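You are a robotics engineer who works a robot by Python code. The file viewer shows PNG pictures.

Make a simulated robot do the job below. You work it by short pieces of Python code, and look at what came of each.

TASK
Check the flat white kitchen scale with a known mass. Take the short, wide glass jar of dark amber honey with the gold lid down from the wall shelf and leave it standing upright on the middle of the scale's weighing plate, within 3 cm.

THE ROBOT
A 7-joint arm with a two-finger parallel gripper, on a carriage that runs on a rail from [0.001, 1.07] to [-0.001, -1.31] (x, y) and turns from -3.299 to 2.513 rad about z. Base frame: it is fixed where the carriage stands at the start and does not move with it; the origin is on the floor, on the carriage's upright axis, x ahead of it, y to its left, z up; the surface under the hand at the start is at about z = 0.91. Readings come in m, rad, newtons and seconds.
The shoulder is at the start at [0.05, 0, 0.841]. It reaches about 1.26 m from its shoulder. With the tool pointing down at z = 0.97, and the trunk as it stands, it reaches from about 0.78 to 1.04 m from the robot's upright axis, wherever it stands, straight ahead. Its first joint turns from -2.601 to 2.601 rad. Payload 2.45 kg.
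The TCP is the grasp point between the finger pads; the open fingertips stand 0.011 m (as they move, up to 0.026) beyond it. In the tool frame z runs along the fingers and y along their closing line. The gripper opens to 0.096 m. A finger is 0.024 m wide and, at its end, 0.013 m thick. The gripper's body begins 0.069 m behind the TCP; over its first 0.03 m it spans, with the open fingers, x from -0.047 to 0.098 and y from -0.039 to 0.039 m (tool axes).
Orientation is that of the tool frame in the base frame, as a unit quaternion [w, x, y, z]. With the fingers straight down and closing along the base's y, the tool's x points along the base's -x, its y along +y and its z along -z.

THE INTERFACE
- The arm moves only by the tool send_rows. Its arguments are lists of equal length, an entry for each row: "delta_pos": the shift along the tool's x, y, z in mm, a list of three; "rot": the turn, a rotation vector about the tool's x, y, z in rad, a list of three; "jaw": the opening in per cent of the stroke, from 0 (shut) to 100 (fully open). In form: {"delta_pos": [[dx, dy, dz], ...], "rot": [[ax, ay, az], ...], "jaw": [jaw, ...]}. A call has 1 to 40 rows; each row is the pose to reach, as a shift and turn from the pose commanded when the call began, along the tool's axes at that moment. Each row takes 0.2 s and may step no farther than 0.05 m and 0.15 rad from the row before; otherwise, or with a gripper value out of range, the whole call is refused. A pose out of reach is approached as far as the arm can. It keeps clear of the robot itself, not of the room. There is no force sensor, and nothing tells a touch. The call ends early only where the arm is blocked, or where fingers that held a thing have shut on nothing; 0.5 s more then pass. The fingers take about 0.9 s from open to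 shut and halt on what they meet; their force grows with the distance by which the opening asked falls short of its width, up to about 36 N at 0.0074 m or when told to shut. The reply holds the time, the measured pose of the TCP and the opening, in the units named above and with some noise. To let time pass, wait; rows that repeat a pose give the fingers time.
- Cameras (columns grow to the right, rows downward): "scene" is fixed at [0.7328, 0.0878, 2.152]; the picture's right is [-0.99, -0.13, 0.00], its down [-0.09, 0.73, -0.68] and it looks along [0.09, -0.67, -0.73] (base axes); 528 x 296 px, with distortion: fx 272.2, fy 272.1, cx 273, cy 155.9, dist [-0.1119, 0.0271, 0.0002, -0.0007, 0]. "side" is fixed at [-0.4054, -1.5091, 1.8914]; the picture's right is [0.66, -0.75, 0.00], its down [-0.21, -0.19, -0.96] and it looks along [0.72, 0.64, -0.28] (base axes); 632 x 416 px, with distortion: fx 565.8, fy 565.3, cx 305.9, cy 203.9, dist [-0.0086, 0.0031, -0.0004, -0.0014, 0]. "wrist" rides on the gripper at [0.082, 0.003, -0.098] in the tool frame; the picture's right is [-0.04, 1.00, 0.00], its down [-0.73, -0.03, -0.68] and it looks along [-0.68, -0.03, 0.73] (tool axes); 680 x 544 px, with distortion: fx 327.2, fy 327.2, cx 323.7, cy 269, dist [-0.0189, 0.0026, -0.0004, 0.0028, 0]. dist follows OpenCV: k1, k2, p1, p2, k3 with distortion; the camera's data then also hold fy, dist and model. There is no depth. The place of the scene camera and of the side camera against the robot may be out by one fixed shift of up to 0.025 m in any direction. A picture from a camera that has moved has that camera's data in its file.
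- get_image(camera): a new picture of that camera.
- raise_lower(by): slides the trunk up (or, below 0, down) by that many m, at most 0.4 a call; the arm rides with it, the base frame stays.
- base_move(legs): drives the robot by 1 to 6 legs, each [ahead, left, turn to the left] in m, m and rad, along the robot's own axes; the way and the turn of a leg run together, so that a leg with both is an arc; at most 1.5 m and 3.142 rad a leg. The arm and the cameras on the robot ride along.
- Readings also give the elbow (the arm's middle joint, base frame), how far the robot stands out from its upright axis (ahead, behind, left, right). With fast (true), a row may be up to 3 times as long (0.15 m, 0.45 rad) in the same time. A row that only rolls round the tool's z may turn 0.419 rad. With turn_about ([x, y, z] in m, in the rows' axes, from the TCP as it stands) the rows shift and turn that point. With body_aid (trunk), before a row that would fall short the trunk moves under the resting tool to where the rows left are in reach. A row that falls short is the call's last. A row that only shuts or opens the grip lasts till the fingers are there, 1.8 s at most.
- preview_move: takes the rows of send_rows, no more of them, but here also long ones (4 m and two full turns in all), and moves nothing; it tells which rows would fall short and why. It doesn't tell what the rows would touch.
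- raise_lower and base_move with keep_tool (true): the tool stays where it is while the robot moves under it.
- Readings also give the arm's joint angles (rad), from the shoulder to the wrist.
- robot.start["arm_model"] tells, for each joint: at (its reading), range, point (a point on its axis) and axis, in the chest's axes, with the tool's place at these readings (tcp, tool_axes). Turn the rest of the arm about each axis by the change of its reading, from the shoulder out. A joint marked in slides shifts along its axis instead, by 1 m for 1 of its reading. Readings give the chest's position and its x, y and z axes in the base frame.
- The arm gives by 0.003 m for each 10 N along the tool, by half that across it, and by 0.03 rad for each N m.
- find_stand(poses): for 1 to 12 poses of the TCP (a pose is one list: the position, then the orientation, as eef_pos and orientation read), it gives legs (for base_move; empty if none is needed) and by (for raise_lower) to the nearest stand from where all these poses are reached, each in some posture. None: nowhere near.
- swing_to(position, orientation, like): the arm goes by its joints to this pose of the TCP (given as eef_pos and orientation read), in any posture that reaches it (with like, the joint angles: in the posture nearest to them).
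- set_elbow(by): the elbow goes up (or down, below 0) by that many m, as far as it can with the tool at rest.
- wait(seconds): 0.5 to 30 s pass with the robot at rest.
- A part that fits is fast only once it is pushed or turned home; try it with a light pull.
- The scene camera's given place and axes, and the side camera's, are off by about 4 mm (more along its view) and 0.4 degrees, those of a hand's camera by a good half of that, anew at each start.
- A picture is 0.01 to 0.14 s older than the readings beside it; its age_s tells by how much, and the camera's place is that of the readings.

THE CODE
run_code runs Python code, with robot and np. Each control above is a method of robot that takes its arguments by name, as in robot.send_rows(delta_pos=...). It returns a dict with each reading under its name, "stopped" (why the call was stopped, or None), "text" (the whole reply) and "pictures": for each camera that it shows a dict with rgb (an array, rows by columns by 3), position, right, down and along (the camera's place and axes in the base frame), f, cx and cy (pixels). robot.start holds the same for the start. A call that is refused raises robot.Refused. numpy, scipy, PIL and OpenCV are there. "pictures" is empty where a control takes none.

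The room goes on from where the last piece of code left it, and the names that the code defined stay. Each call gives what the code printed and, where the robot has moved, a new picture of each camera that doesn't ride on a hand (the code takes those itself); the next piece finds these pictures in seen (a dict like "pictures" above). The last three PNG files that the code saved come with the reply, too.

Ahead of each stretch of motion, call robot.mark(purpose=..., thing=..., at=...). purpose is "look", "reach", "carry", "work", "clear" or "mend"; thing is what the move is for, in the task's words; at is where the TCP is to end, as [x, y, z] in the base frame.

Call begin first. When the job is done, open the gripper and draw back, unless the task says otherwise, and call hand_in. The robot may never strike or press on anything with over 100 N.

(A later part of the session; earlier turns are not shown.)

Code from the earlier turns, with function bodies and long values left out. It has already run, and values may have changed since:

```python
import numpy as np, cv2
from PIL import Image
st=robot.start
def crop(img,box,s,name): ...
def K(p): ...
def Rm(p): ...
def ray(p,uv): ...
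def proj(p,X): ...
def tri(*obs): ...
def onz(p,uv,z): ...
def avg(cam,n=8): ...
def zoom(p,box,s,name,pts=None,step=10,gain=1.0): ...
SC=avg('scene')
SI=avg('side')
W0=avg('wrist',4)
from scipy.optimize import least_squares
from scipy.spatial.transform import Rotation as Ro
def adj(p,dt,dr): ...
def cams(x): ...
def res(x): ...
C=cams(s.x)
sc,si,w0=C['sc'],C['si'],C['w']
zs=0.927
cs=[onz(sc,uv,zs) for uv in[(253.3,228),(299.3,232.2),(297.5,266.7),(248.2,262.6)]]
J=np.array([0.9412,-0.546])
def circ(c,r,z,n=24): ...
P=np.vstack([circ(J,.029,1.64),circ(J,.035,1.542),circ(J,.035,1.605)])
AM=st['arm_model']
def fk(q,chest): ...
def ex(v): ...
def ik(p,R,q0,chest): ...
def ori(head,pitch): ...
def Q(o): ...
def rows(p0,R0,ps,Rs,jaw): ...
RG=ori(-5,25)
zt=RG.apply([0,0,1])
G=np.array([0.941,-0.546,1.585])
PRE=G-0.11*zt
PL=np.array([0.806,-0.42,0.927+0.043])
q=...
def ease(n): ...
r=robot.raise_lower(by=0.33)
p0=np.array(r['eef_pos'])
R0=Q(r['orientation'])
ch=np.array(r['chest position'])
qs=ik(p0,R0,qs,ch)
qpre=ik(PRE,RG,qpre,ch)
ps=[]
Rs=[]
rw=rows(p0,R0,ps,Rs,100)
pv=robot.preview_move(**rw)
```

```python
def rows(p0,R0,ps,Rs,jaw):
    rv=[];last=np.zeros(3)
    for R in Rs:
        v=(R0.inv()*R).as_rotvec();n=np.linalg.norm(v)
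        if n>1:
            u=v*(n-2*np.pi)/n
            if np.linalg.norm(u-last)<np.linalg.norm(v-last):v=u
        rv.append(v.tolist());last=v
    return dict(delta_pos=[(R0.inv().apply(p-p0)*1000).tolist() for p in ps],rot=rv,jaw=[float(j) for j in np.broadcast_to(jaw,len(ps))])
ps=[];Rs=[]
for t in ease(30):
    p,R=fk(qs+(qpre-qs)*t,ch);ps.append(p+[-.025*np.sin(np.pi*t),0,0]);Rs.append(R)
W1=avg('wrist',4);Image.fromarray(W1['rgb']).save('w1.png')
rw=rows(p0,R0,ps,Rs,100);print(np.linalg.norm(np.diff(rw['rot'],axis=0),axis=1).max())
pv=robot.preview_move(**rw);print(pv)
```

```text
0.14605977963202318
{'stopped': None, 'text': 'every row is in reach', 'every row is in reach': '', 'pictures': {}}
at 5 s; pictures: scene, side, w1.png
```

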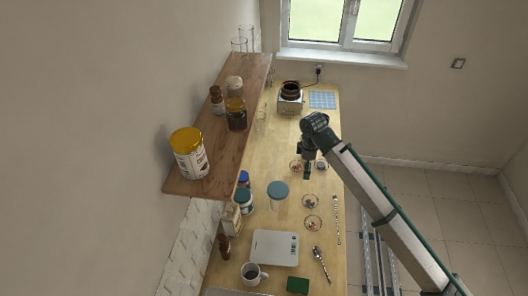

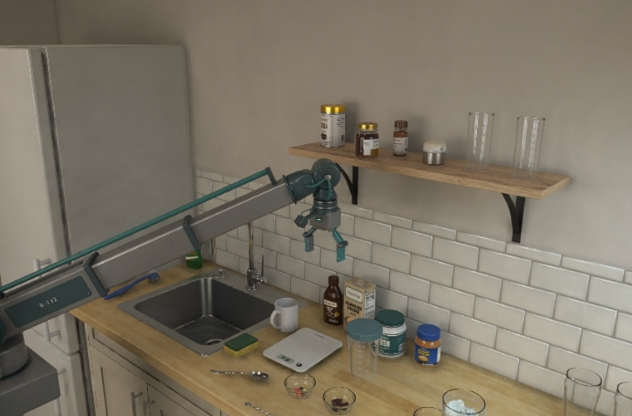

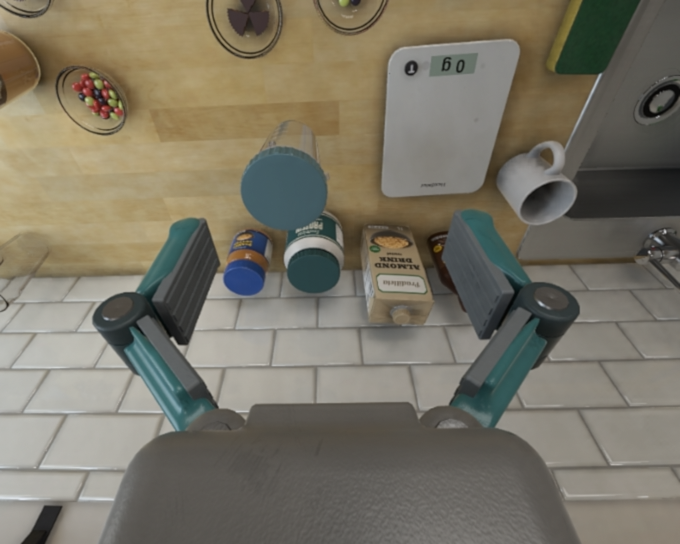

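```python
print('T',tri((W0,(521.3,194.3)),(W1,(411,68))))
print(np.array([onz(W1,uv,.927) for uv in[(455,42.5),(384.5,120),(432,195),(501,120)]]))
robot.mark(purpose='reach',thing='honey jar',at=PRE.tolist())
r=robot.send_rows(**rw);print(r['text'])
W2=avg('wrist',4)
P=np.vstack([circ(J,.029,1.64),circ(J,.035,1.542),circ(J,.035,1.605)])
zoom(W2,(0,0,680,544),2,'w2.png',pts=proj(W2,P),step=50)
```

```text
T (array([ 0.717 , -0.4768,  0.9268]), [np.float64(9.456173206338279e-05), np.float64(9.456173206351811e-05)])
[[ 0.6901 -0.4247  0.927 ]
 [ 0.7827 -0.5063  0.927 ]
 [ 0.9107 -0.4137  0.927 ]
 [ 0.7889 -0.3352  0.927 ]]
time: 11.2
eef_pos: [0.8406, -0.537, 1.6319]
orientation: [0.024, 0.844, -0.037, 0.535]
grip_width: 0.0961
joint angles: [0.717, 2.182, 0.253, 0.253, 0.604, -1.208, 2.601]
elbow: [0.5823, -0.4644, 1.6672]
joints allow a turn about the tool's z of: [0.349, -5.585]
trunk travel left (down, up): [-0.676, 0.034]
robot x, y, heading: [-0.0002, -0.0022, -0.001]
stands out: [0.861, 0.218, 1.28, 1.521]
chest position: [-0.0009, 0.0002, 1.1698]
chest axes: [[1.0, 0.0, 0.0], [0.0, 1.0, 0.0], [0.0, 0.0, 1.0]]
at 11 s; pictures: scene, side, w2.png
```

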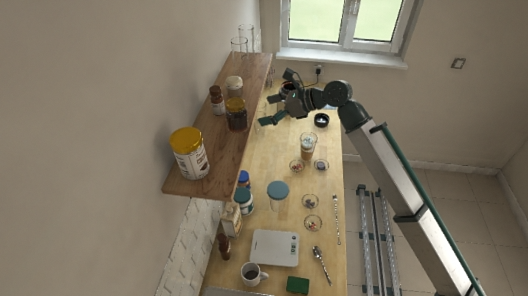

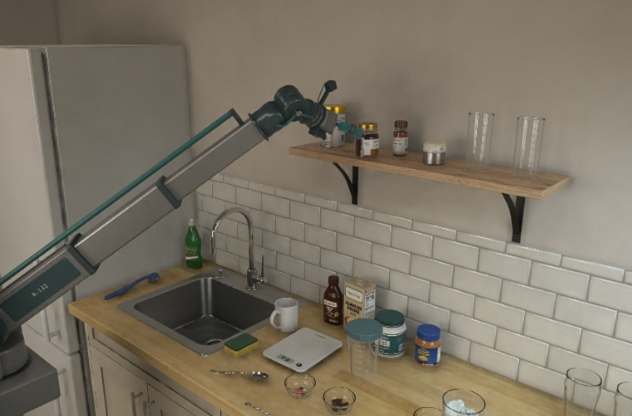

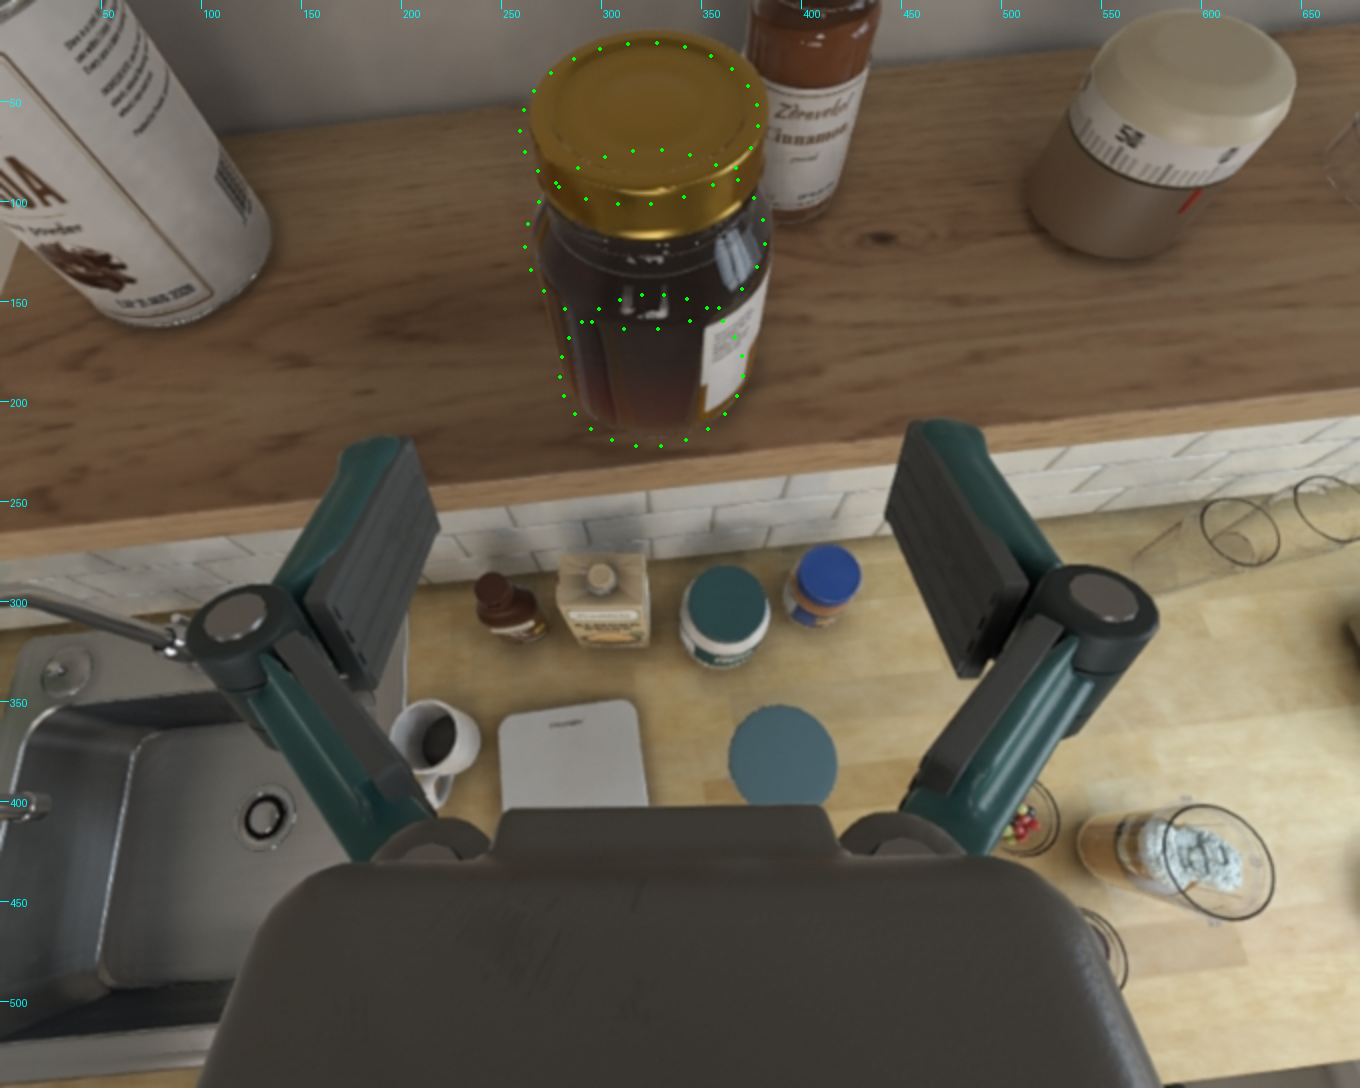

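```python
uv=proj(W2,[*J,1.64])[0]+[5,-6.5]
X,e=tri((W2,uv),(W2,uv),(W2,uv),(sc,(234.8,102.6)),(si,(367.4,123.3)));print(X,e)
assert np.linalg.norm(X[:2]-J)<.008
G=np.array([X[0]+.002,X[1],1.586])
cur=(PRE.copy(),RG)
ps=[PRE+(G-PRE)*t for t in ease(8)]
robot.mark(purpose='reach',thing='honey jar',at=G.tolist())
r=robot.send_rows(**rows(*cur,ps+[G],[RG]*9,[100]*8+[0]));print(r['text']);cur=(G.copy(),RG);rG=r
W3=avg('wrist',4);zoom(W3,(0,0,680,544),2,'w3.png',step=50)
S3=avg('side',4);zoom(S3,(300,80,420,180),8,'b.png',gain=1.3)
```

```text
[ 0.942  -0.5478  1.6411] [np.float64(0.0014385823111263492), np.float64(0.0014385823111263492), np.float64(0.0014385823111263492), np.float64(0.0024692391133351076), np.float64(0.0019517466841818259)]
time: 14.2
eef_pos: [0.9434, -0.5473, 1.5868]
orientation: [0.024, 0.842, -0.037, 0.538]
grip_width: 0.0688
joint angles: [0.649, 2.096, 0.276, 0.276, 0.572, -1.101, 2.601]
elbow: [0.6788, -0.4772, 1.6291]
joints allow a turn about the tool's z of: [0.349, -5.585]
trunk travel left (down, up): [-0.676, 0.034]
robot x, y, heading: [-0.0002, -0.0022, -0.001]
stands out: [0.971, 0.219, 1.28, 1.521]
chest position: [-0.001, 0.0003, 1.1698]
chest axes: [[1.0, 0.0, 0.0001], [0.0, 1.0, -0.0001], [-0.0001, 0.0001, 1.0]]
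at 14 s; pictures: scene, side, w3.png, b.png
```

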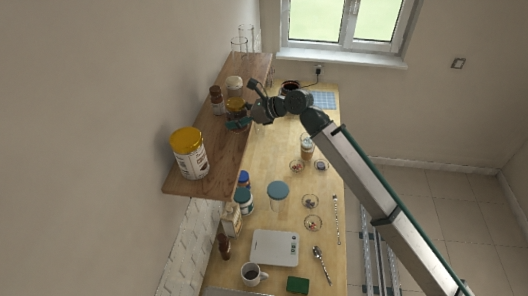

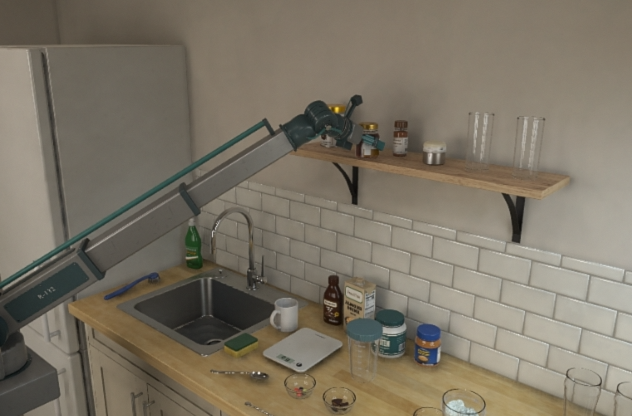

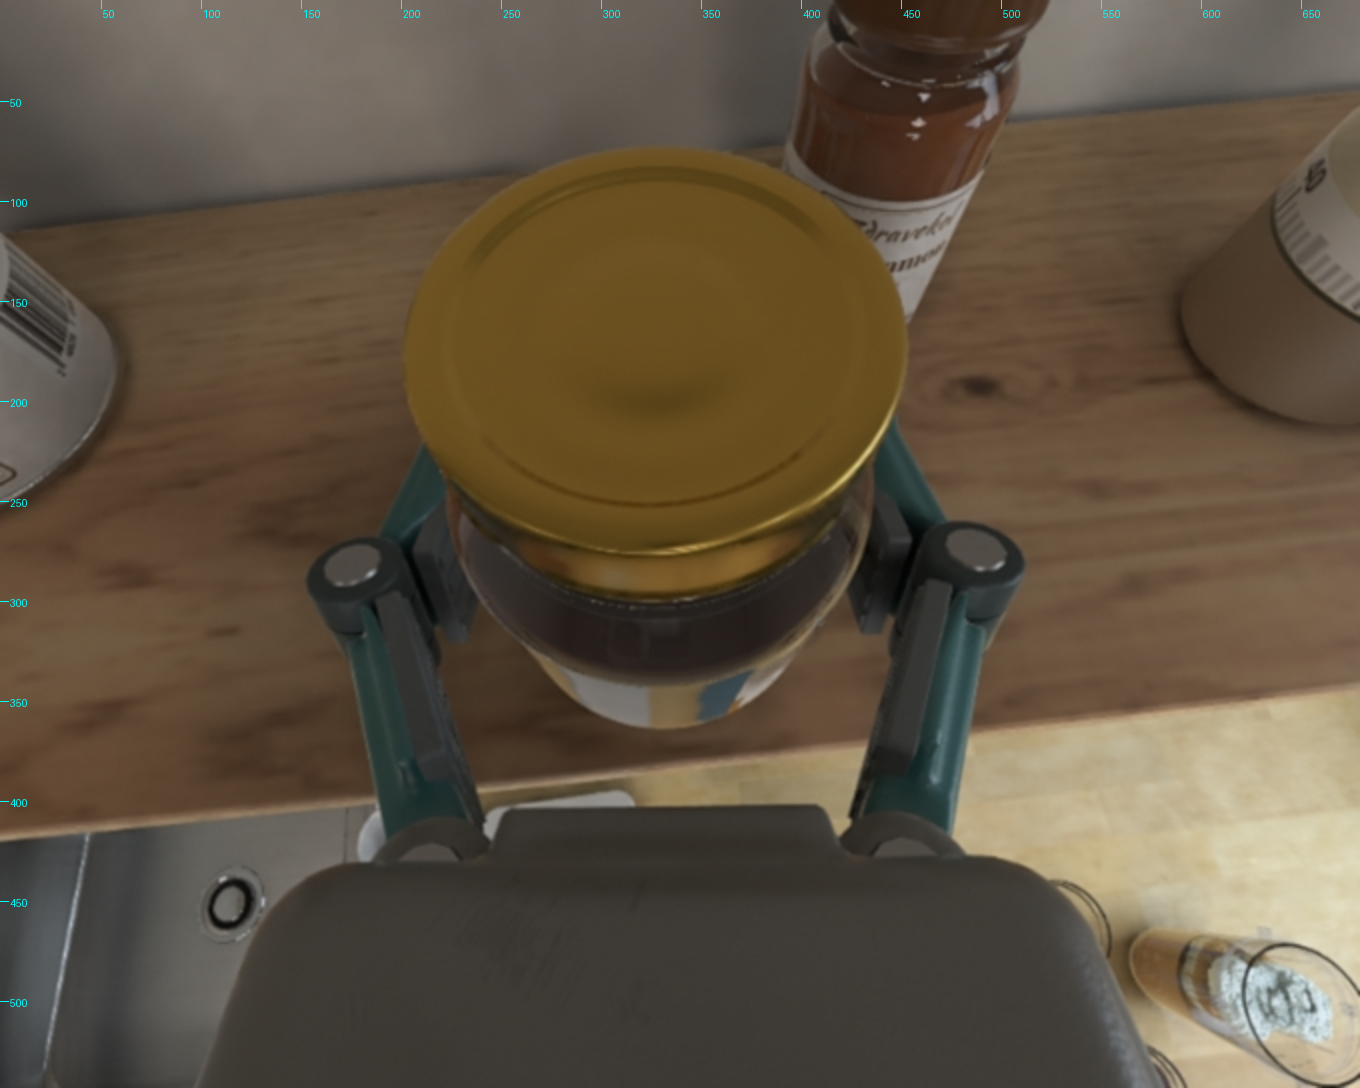

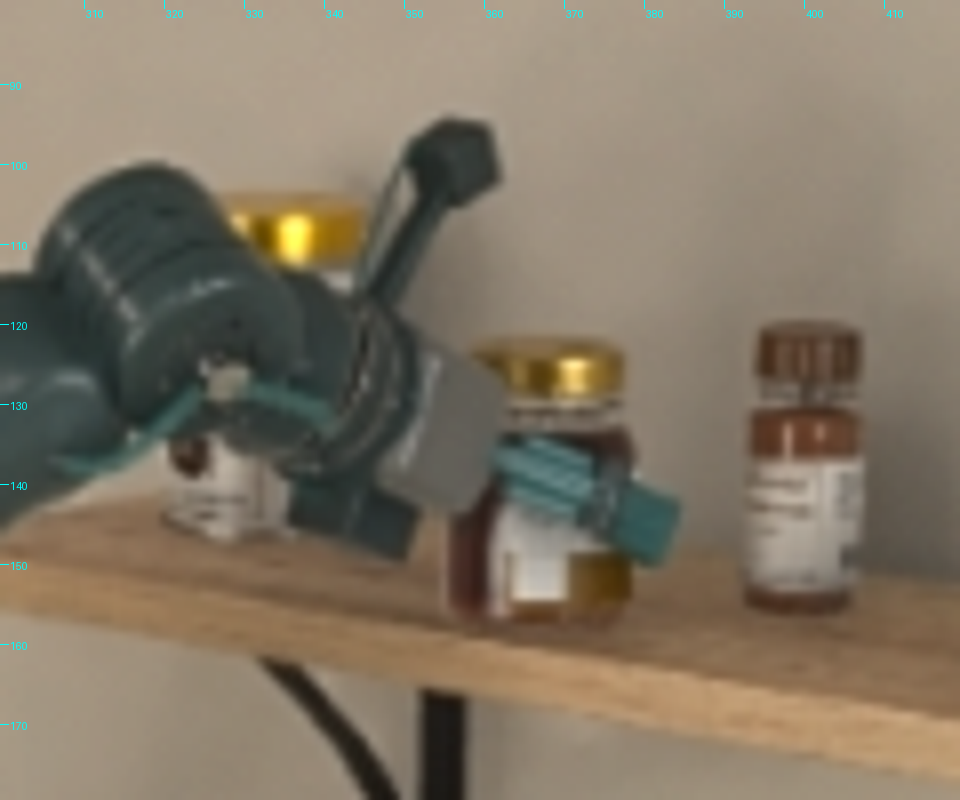

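```python
print('shelf knot',tri((W2,(441.3,118.3)),(W3,(489,192.3))))
from scipy.interpolate import BSpline
def curve(ctrl,vmax=.042,acc=.006):
    ctrl=np.array(ctrl,float);n=len(ctrl);k=2
    sp=BSpline(np.r_[[0]*k,np.linspace(0,1,n-k+1),[1]*k],ctrl,k)(np.linspace(0,1,2000))
    s=np.r_[0,np.cumsum(np.linalg.norm(np.diff(sp,axis=0),axis=1))]
    for N in range(2,41):
        i=np.arange(1,N+1);v=np.minimum(vmax,np.minimum(i,N+1-i)*acc)
        if v.sum()>=s[-1]:break
    d=np.cumsum(v)/v.sum()*s[-1]
    return [np.array([np.interp(x,s,sp[:,j]) for j in range(3)]) for x in d]
PL=np.array([0.807,-0.4205,0.927+(G[2]-1.542)])
AB=PL+[0,0,.025]
ps=curve([G,G+[0,0,.03],[.87,-.541,1.618],[.80,-.53,1.61],[.80,-.47,1.40],PL+[0,0,.18],AB],acc=.005)
print(len(ps));print(np.array(ps))
rw=rows(*cur,ps,[RG]*len(ps),0)
pv=robot.preview_move(**rw);print(pv['text'])
if 'every row is in reach' in pv['text']:
    robot.mark(purpose='carry',thing='honey jar',at=PL.tolist())
    r=robot.send_rows(**rw);print(r['text']);cur=(AB.copy(),RG)
    W4=avg('wrist',4);zoom(W4,(0,0,680,544),2,'w4.png',step=50)
    S4=avg('side',4);zoom(S4,(240,280,360,380),8,'b.png',gain=1.3)
    C4=avg('scene',4);zoom(C4,(235,205,325,290),11,'c.png',gain=1.3)
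```

```text
shelf knot (array([ 0.989 , -0.6458,  1.5452]), [np.float64(0.0004286709305938266), np.float64(0.0004286709305936589)])
26
[[ 0.9437 -0.5478  1.5909]
 [ 0.9411 -0.5475  1.6004]
 [ 0.9312 -0.5466  1.6112]
 [ 0.9125 -0.5449  1.6167]
 [ 0.8879 -0.5425  1.6172]
 [ 0.8584 -0.5389  1.6161]
 [ 0.8251 -0.5332  1.6104]
 [ 0.8068 -0.5217  1.5781]
 [ 0.8011 -0.5098  1.5388]
 [ 0.8    -0.4983  1.4988]
 [ 0.8002 -0.4873  1.4588]
 [ 0.8006 -0.477   1.4185]
 [ 0.8012 -0.4673  1.3781]
 [ 0.8019 -0.4582  1.3375]
 [ 0.8029 -0.4496  1.2969]
 [ 0.804  -0.4416  1.2561]
 [ 0.805  -0.4349  1.2151]
 [ 0.8057 -0.4297  1.1738]
 [ 0.8062 -0.4259  1.1344]
 [ 0.8066 -0.4235  1.0999]
 [ 0.8068 -0.422   1.0702]
 [ 0.8069 -0.4212  1.0455]
 [ 0.807  -0.4207  1.0257]
 [ 0.807  -0.4206  1.0108]
 [ 0.807  -0.4205  1.0009]
 [ 0.807  -0.4205  0.996 ]]
every row is in reach
time: 19.9
eef_pos: [0.8068, -0.4214, 0.9956]
orientation: [0.024, 0.842, -0.038, 0.538]
grip_width: 0.0688
joint angles: [0.625, 1.452, 0.117, 0.117, 0.958, -0.602, 2.032]
elbow: [0.5271, -0.3453, 1.0997]
joints allow a turn about the tool's z of: [0.873, -5.061]
trunk travel left (down, up): [-0.676, 0.034]
robot x, y, heading: [-0.0002, -0.0022, -0.001]
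stands out: [0.834, 0.218, 1.28, 1.521]
chest position: [-0.0005, -0.0, 1.1698]
chest axes: [[1.0, 0.0, -0.0004], [0.0, 1.0, 0.0002], [0.0004, -0.0002, 1.0]]
at 20 s; pictures: scene, side, w4.png, b.png, c.png
```

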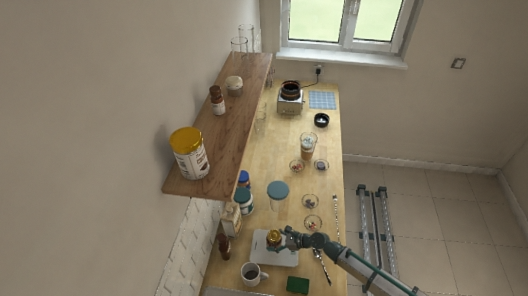

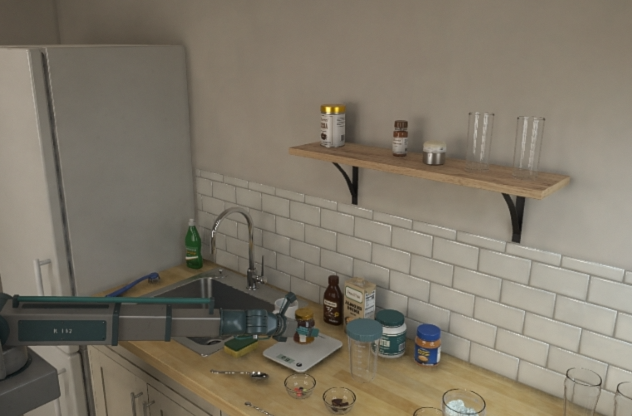

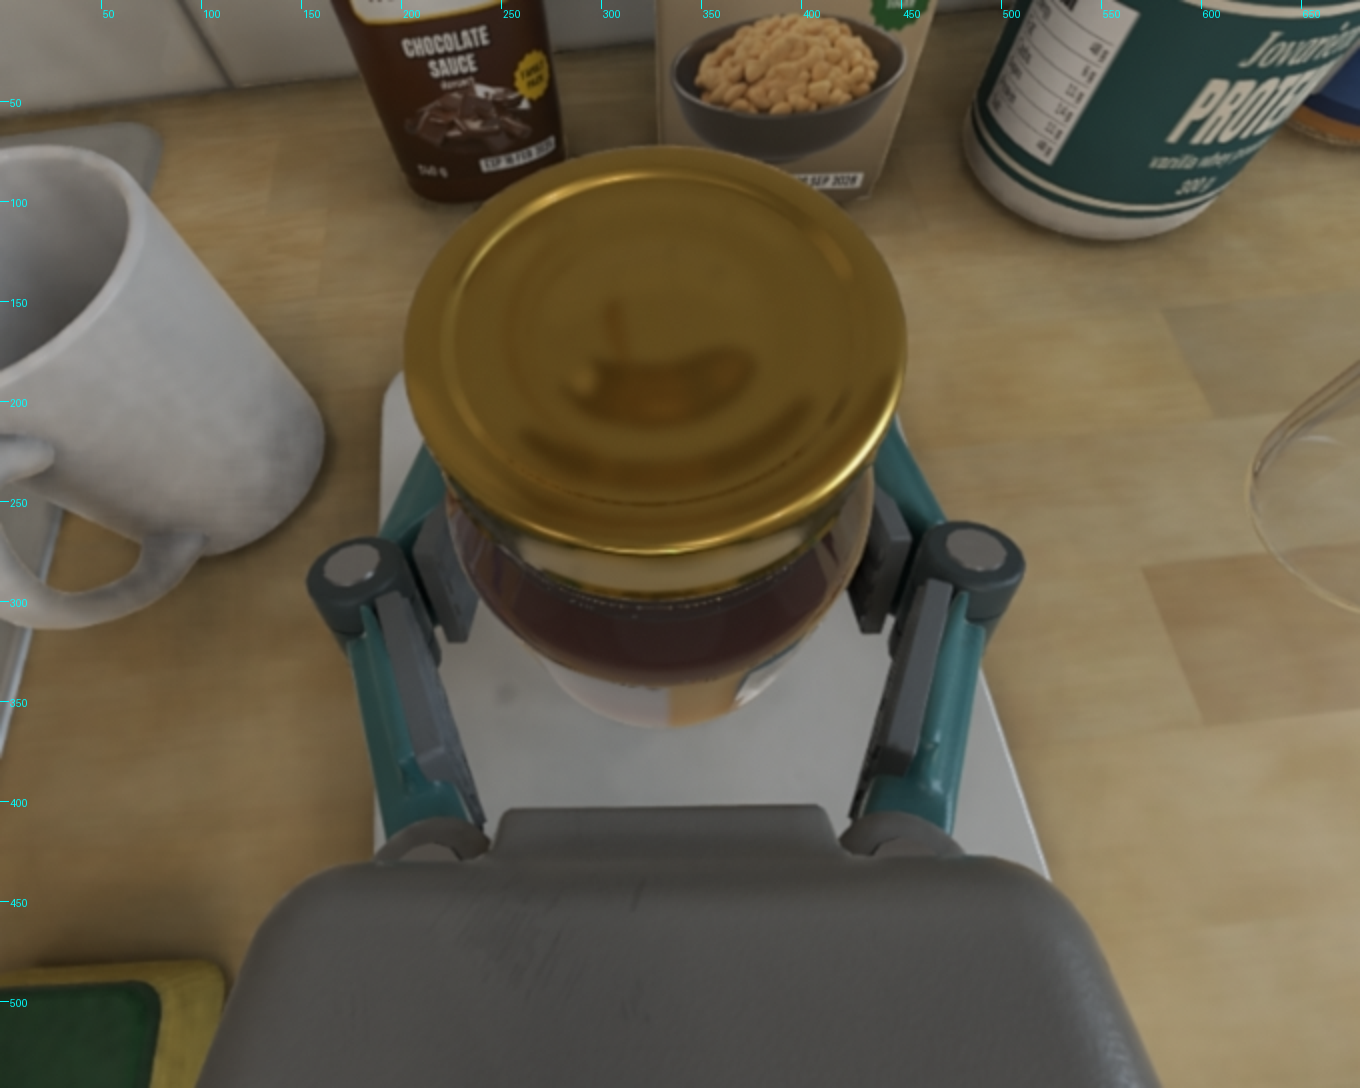

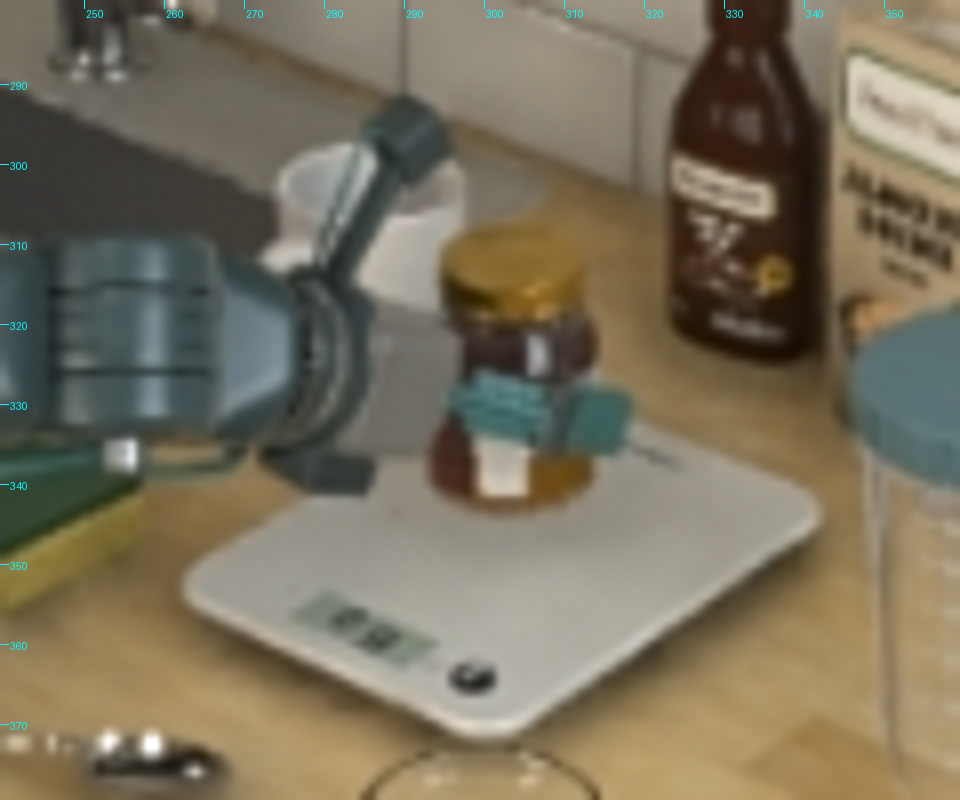

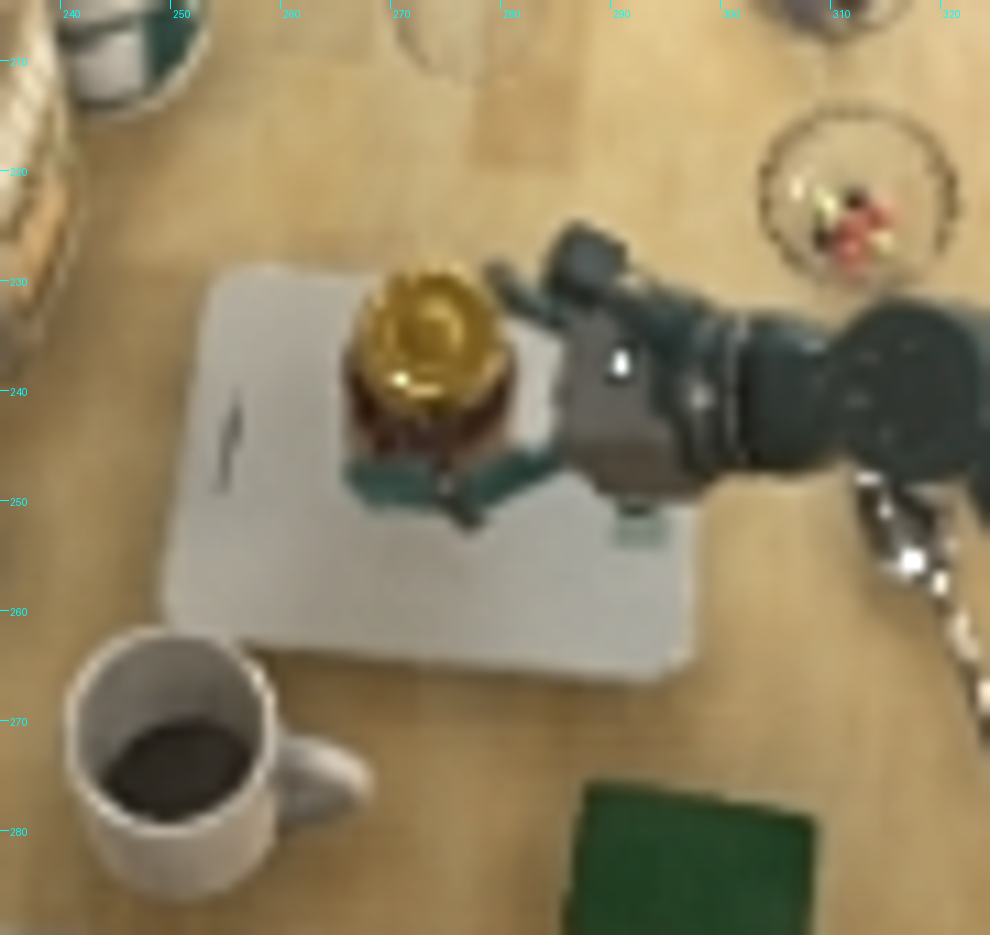

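```python
print('speck',tri((W4,(252.5,346)),(W0,(630.5,275.3))))
PL=np.array([0.807,-0.4205,0.969])
ps=[AB+(PL-AB)*t for t in[.2,.45,.68,.84,.94,1]]
robot.mark(purpose='carry',thing='honey jar',at=PL.tolist())
r=robot.send_rows(**rows(*cur,ps,[RG]*len(ps),0));print(r['text']);cur=(PL.copy(),RG)
W5=avg('wrist',4);zoom(W5,(0,0,680,544),2,'w5.png',step=50)
S5=avg('side',8);zoom(S5,(255,300,345,380),11,'b.png',gain=1.3)
```

```text
speck (array([ 0.7848, -0.3757,  0.9293]), [np.float64(0.00016856146850999308), np.float64(0.0001685614685099891)])
time: 21.3
eef_pos: [0.8067, -0.4216, 0.9703]
orientation: [0.024, 0.842, -0.038, 0.538]
grip_width: 0.0688
joint angles: [0.623, 1.415, 0.12, 0.12, 1.002, -0.579, 1.979]
elbow: [0.5331, -0.3439, 1.0748]
joints allow a turn about the tool's z of: [1.047, -4.887]
trunk travel left (down, up): [-0.676, 0.034]
robot x, y, heading: [-0.0002, -0.0022, -0.001]
stands out: [0.835, 0.219, 1.28, 1.521]
chest position: [-0.0005, -0.0, 1.1698]
chest axes: [[1.0, 0.0, -0.0004], [0.0, 1.0, 0.0002], [0.0004, -0.0002, 1.0]]
at 21 s; pictures: scene, side, w5.png, b.png
```

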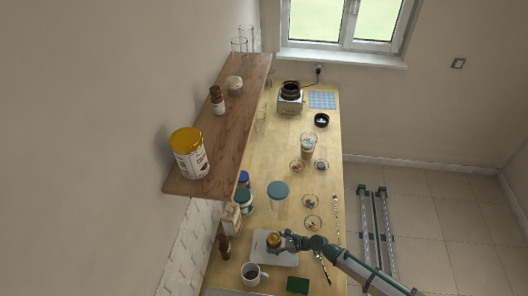

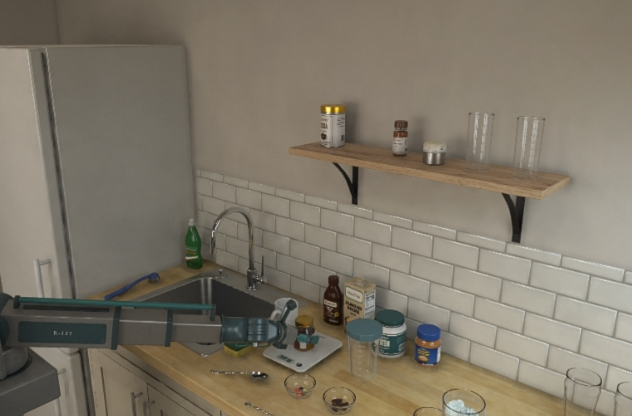

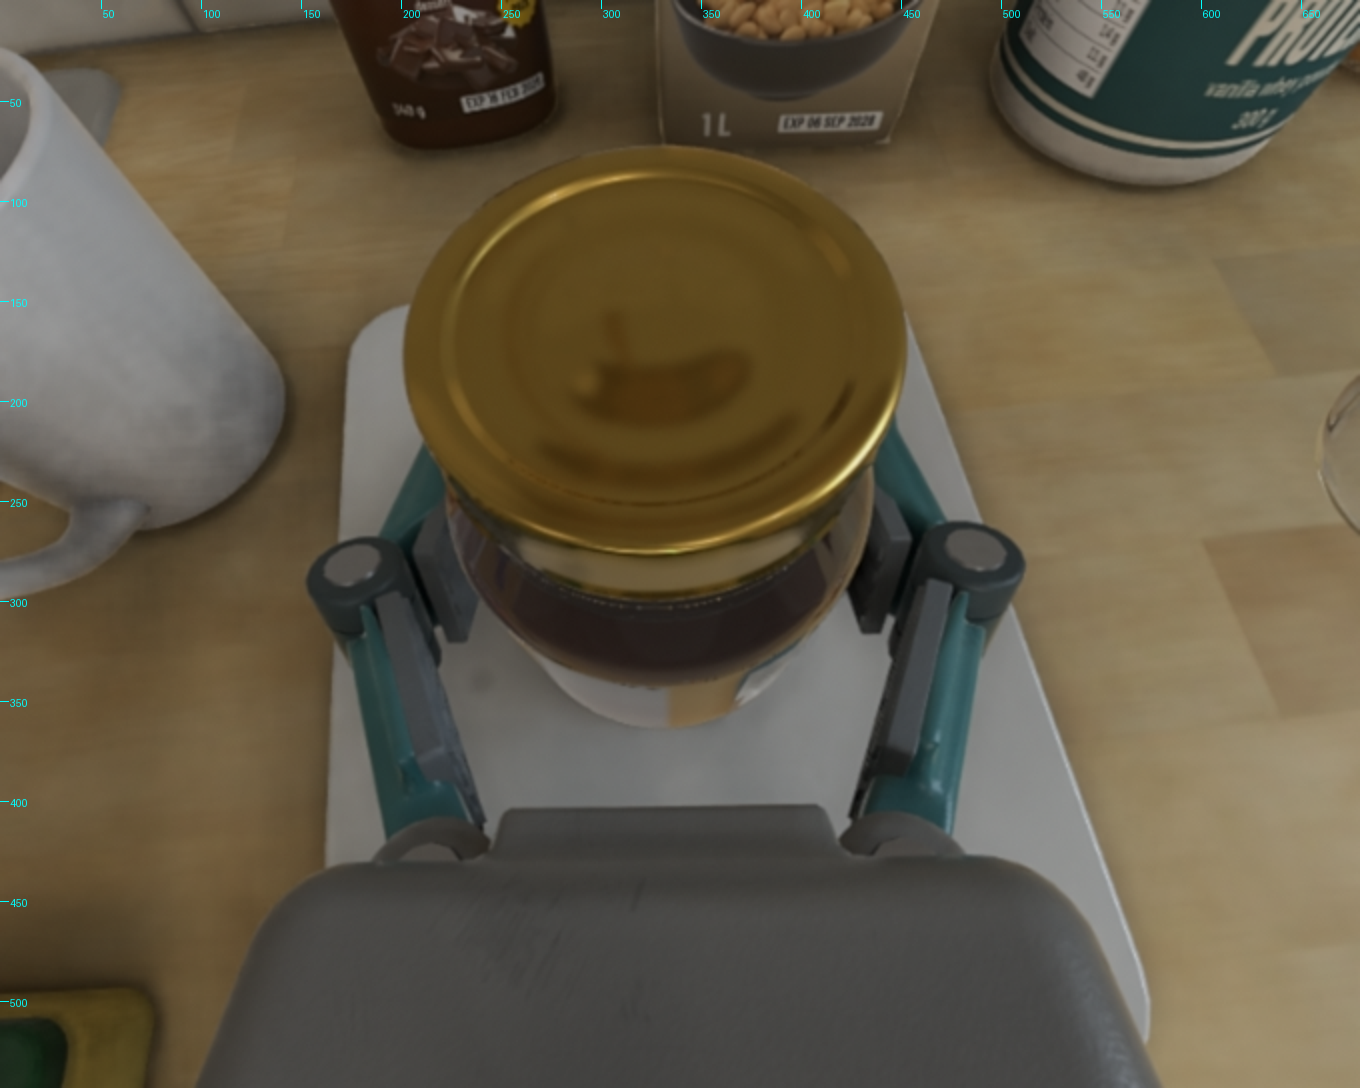

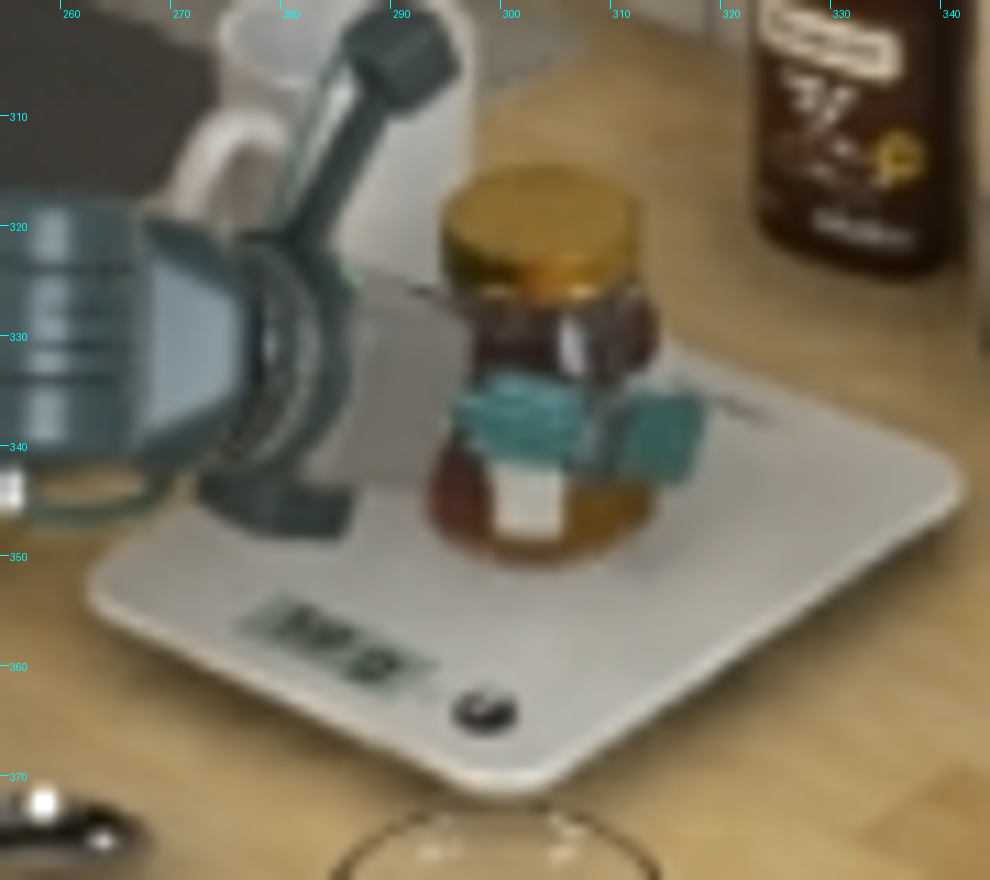

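```python
BK=PL-.16*zt+[0,0,.015]
ps=[PL]+curve([PL,PL-.08*zt,BK],acc=.006)
rw=rows(*cur,ps,[RG]*len(ps),100)
pv=robot.preview_move(**rw);print(pv['text'])
if 'every row is in reach' in pv['text']:
    robot.mark(purpose='clear',thing='honey jar',at=BK.tolist())
    r=robot.send_rows(**rw);print(r['text']);cur=(BK.copy(),RG)
    W6=avg('wrist',4);c=[0.8047,-0.4215]
    P=np.vstack([circ(c,.029,1.0245),circ(c,.035,.927)])
    zoom(W6,(0,0,680,544),2,'w6.png',step=50,pts=proj(W6,P))
    S6=avg('side',8);zoom(S6,(255,300,345,380),11,'b.png',gain=1.3,pts=proj(si,P))
    C6=avg('scene',8)
    d1=np.abs(S6['rgb'].astype(int)-SI['rgb']).max(2);d2=np.abs(C6['rgb'].astype(int)-SC['rgb']).max(2)
    D=np.zeros((416,632+528));D[:,:632]=d1;D[:296,632:]=d2
    Image.fromarray(np.clip(D*4,0,255).astype(np.uint8)).save('d.png')
```

```text
every row is in reach
time: 24.6
eef_pos: [0.6625, -0.4074, 1.0523]
orientation: [0.024, 0.842, -0.038, 0.538]
grip_width: 0.0961
joint angles: [0.754, 1.524, 0.056, 0.056, 0.965, -0.749, 2.011]
elbow: [0.3926, -0.3215, 1.1488]
joints allow a turn about the tool's z of: [0.873, -4.887]
trunk travel left (down, up): [-0.676, 0.034]
robot x, y, heading: [-0.0002, -0.0022, -0.001]
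stands out: [0.682, 0.219, 1.28, 1.521]
chest position: [-0.0009, 0.0002, 1.1698]
chest axes: [[1.0, 0.0, 0.0], [0.0, 1.0, 0.0], [0.0, 0.0, 1.0]]
at 25 s; pictures: scene, side, w6.png, b.png, d.png
```

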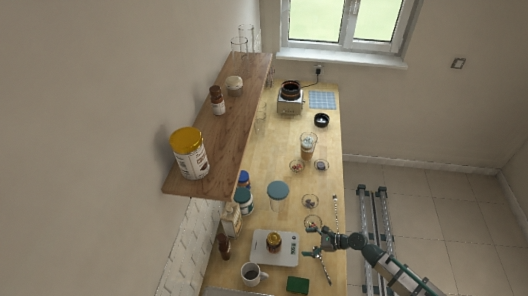

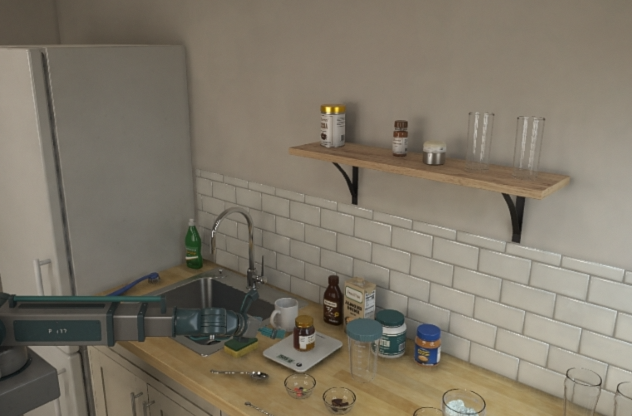

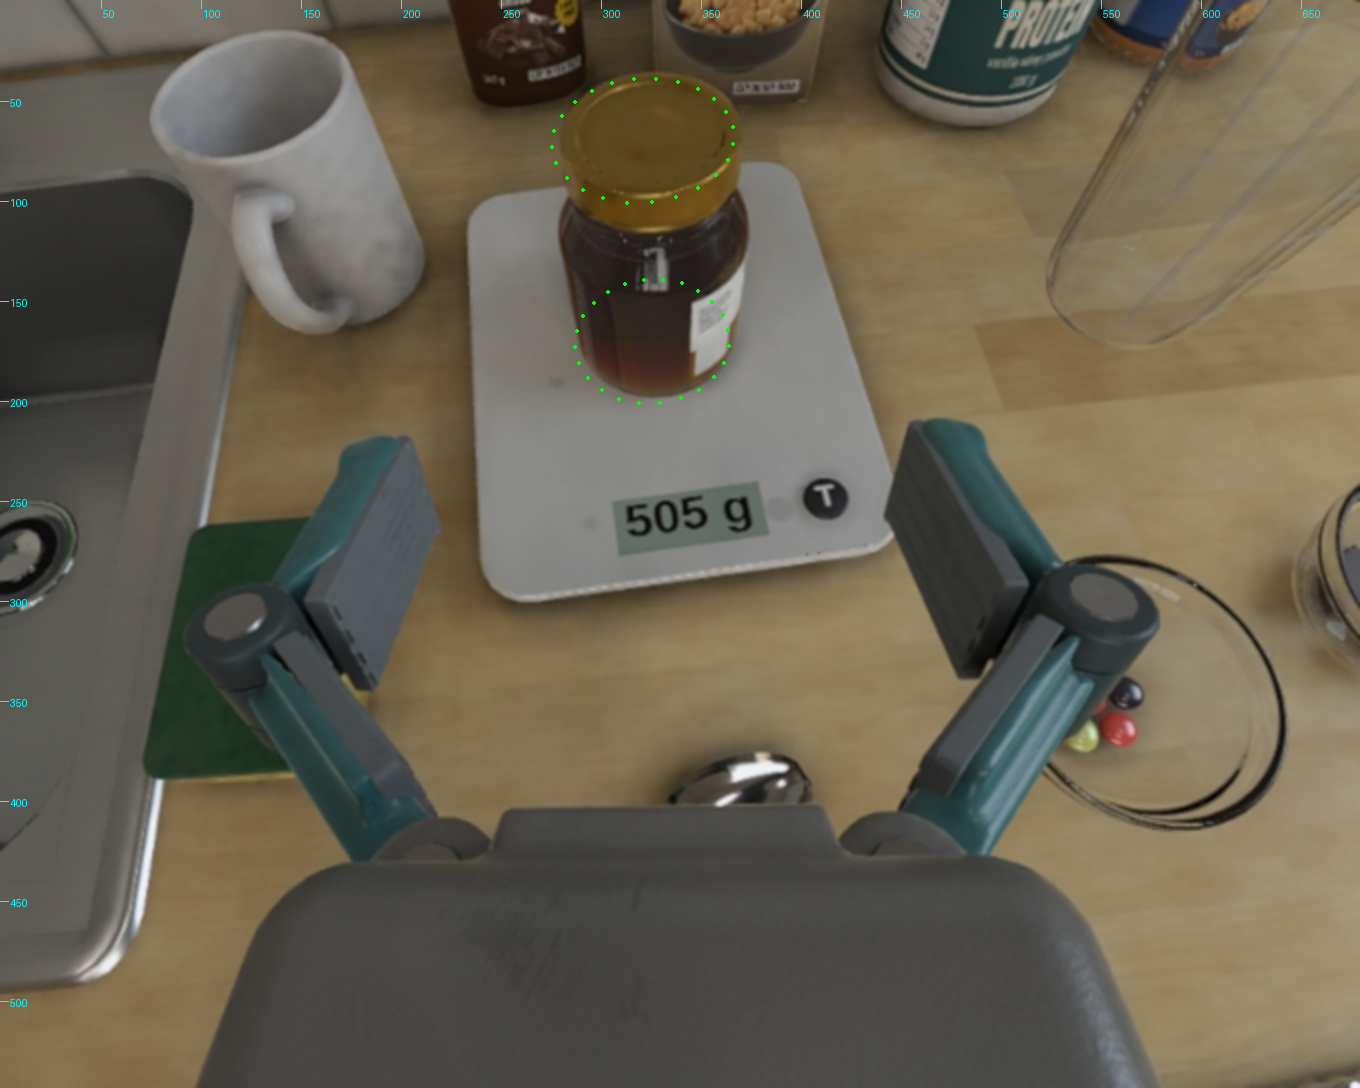

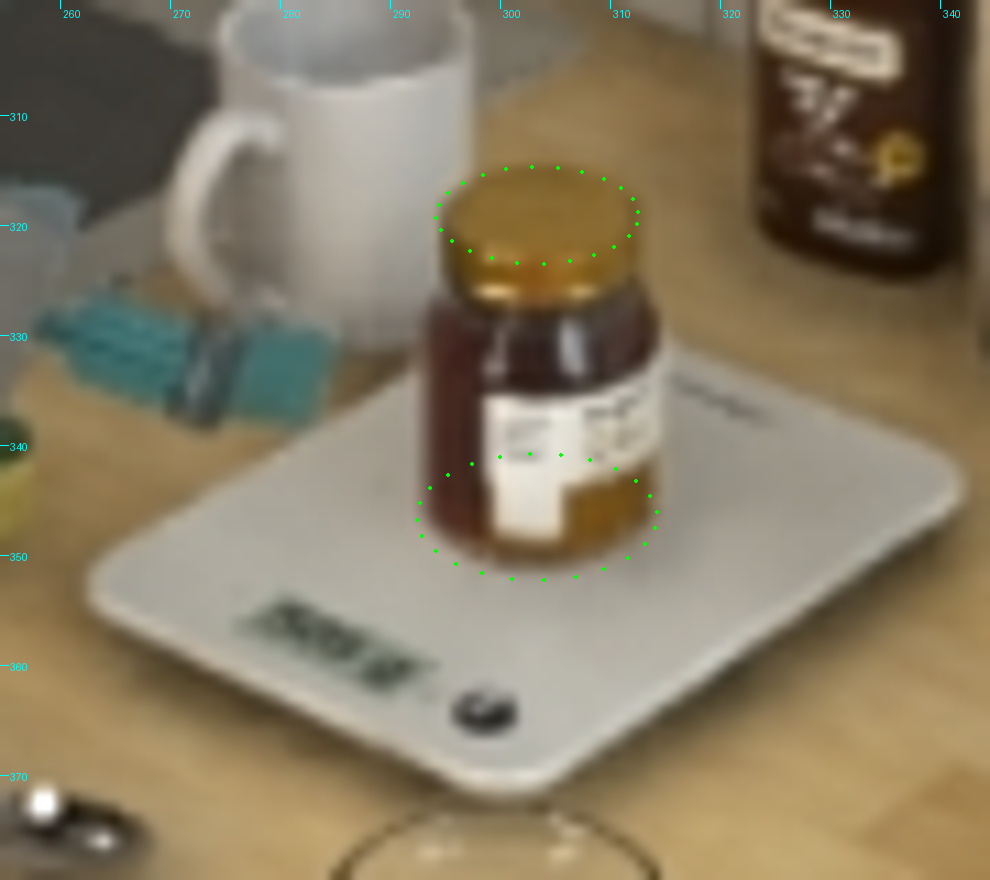

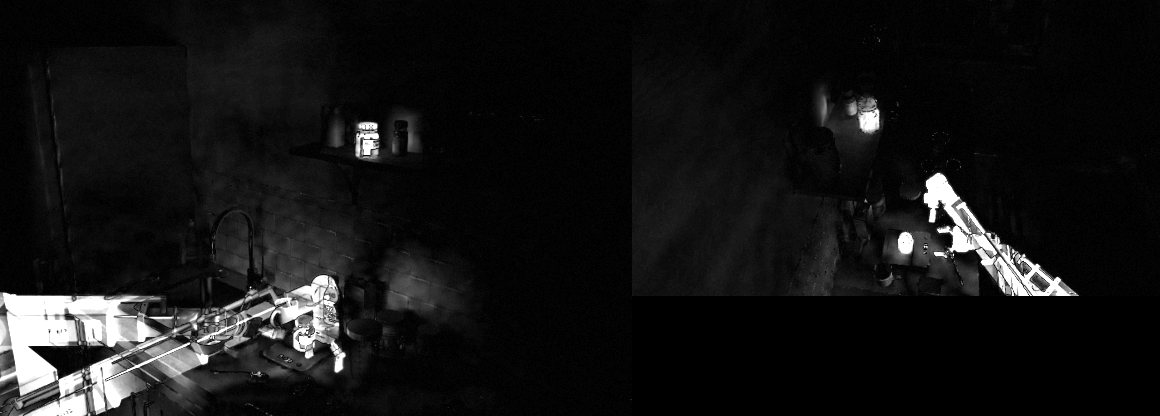

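Request:
hand_in()

```text
Handed in.
```

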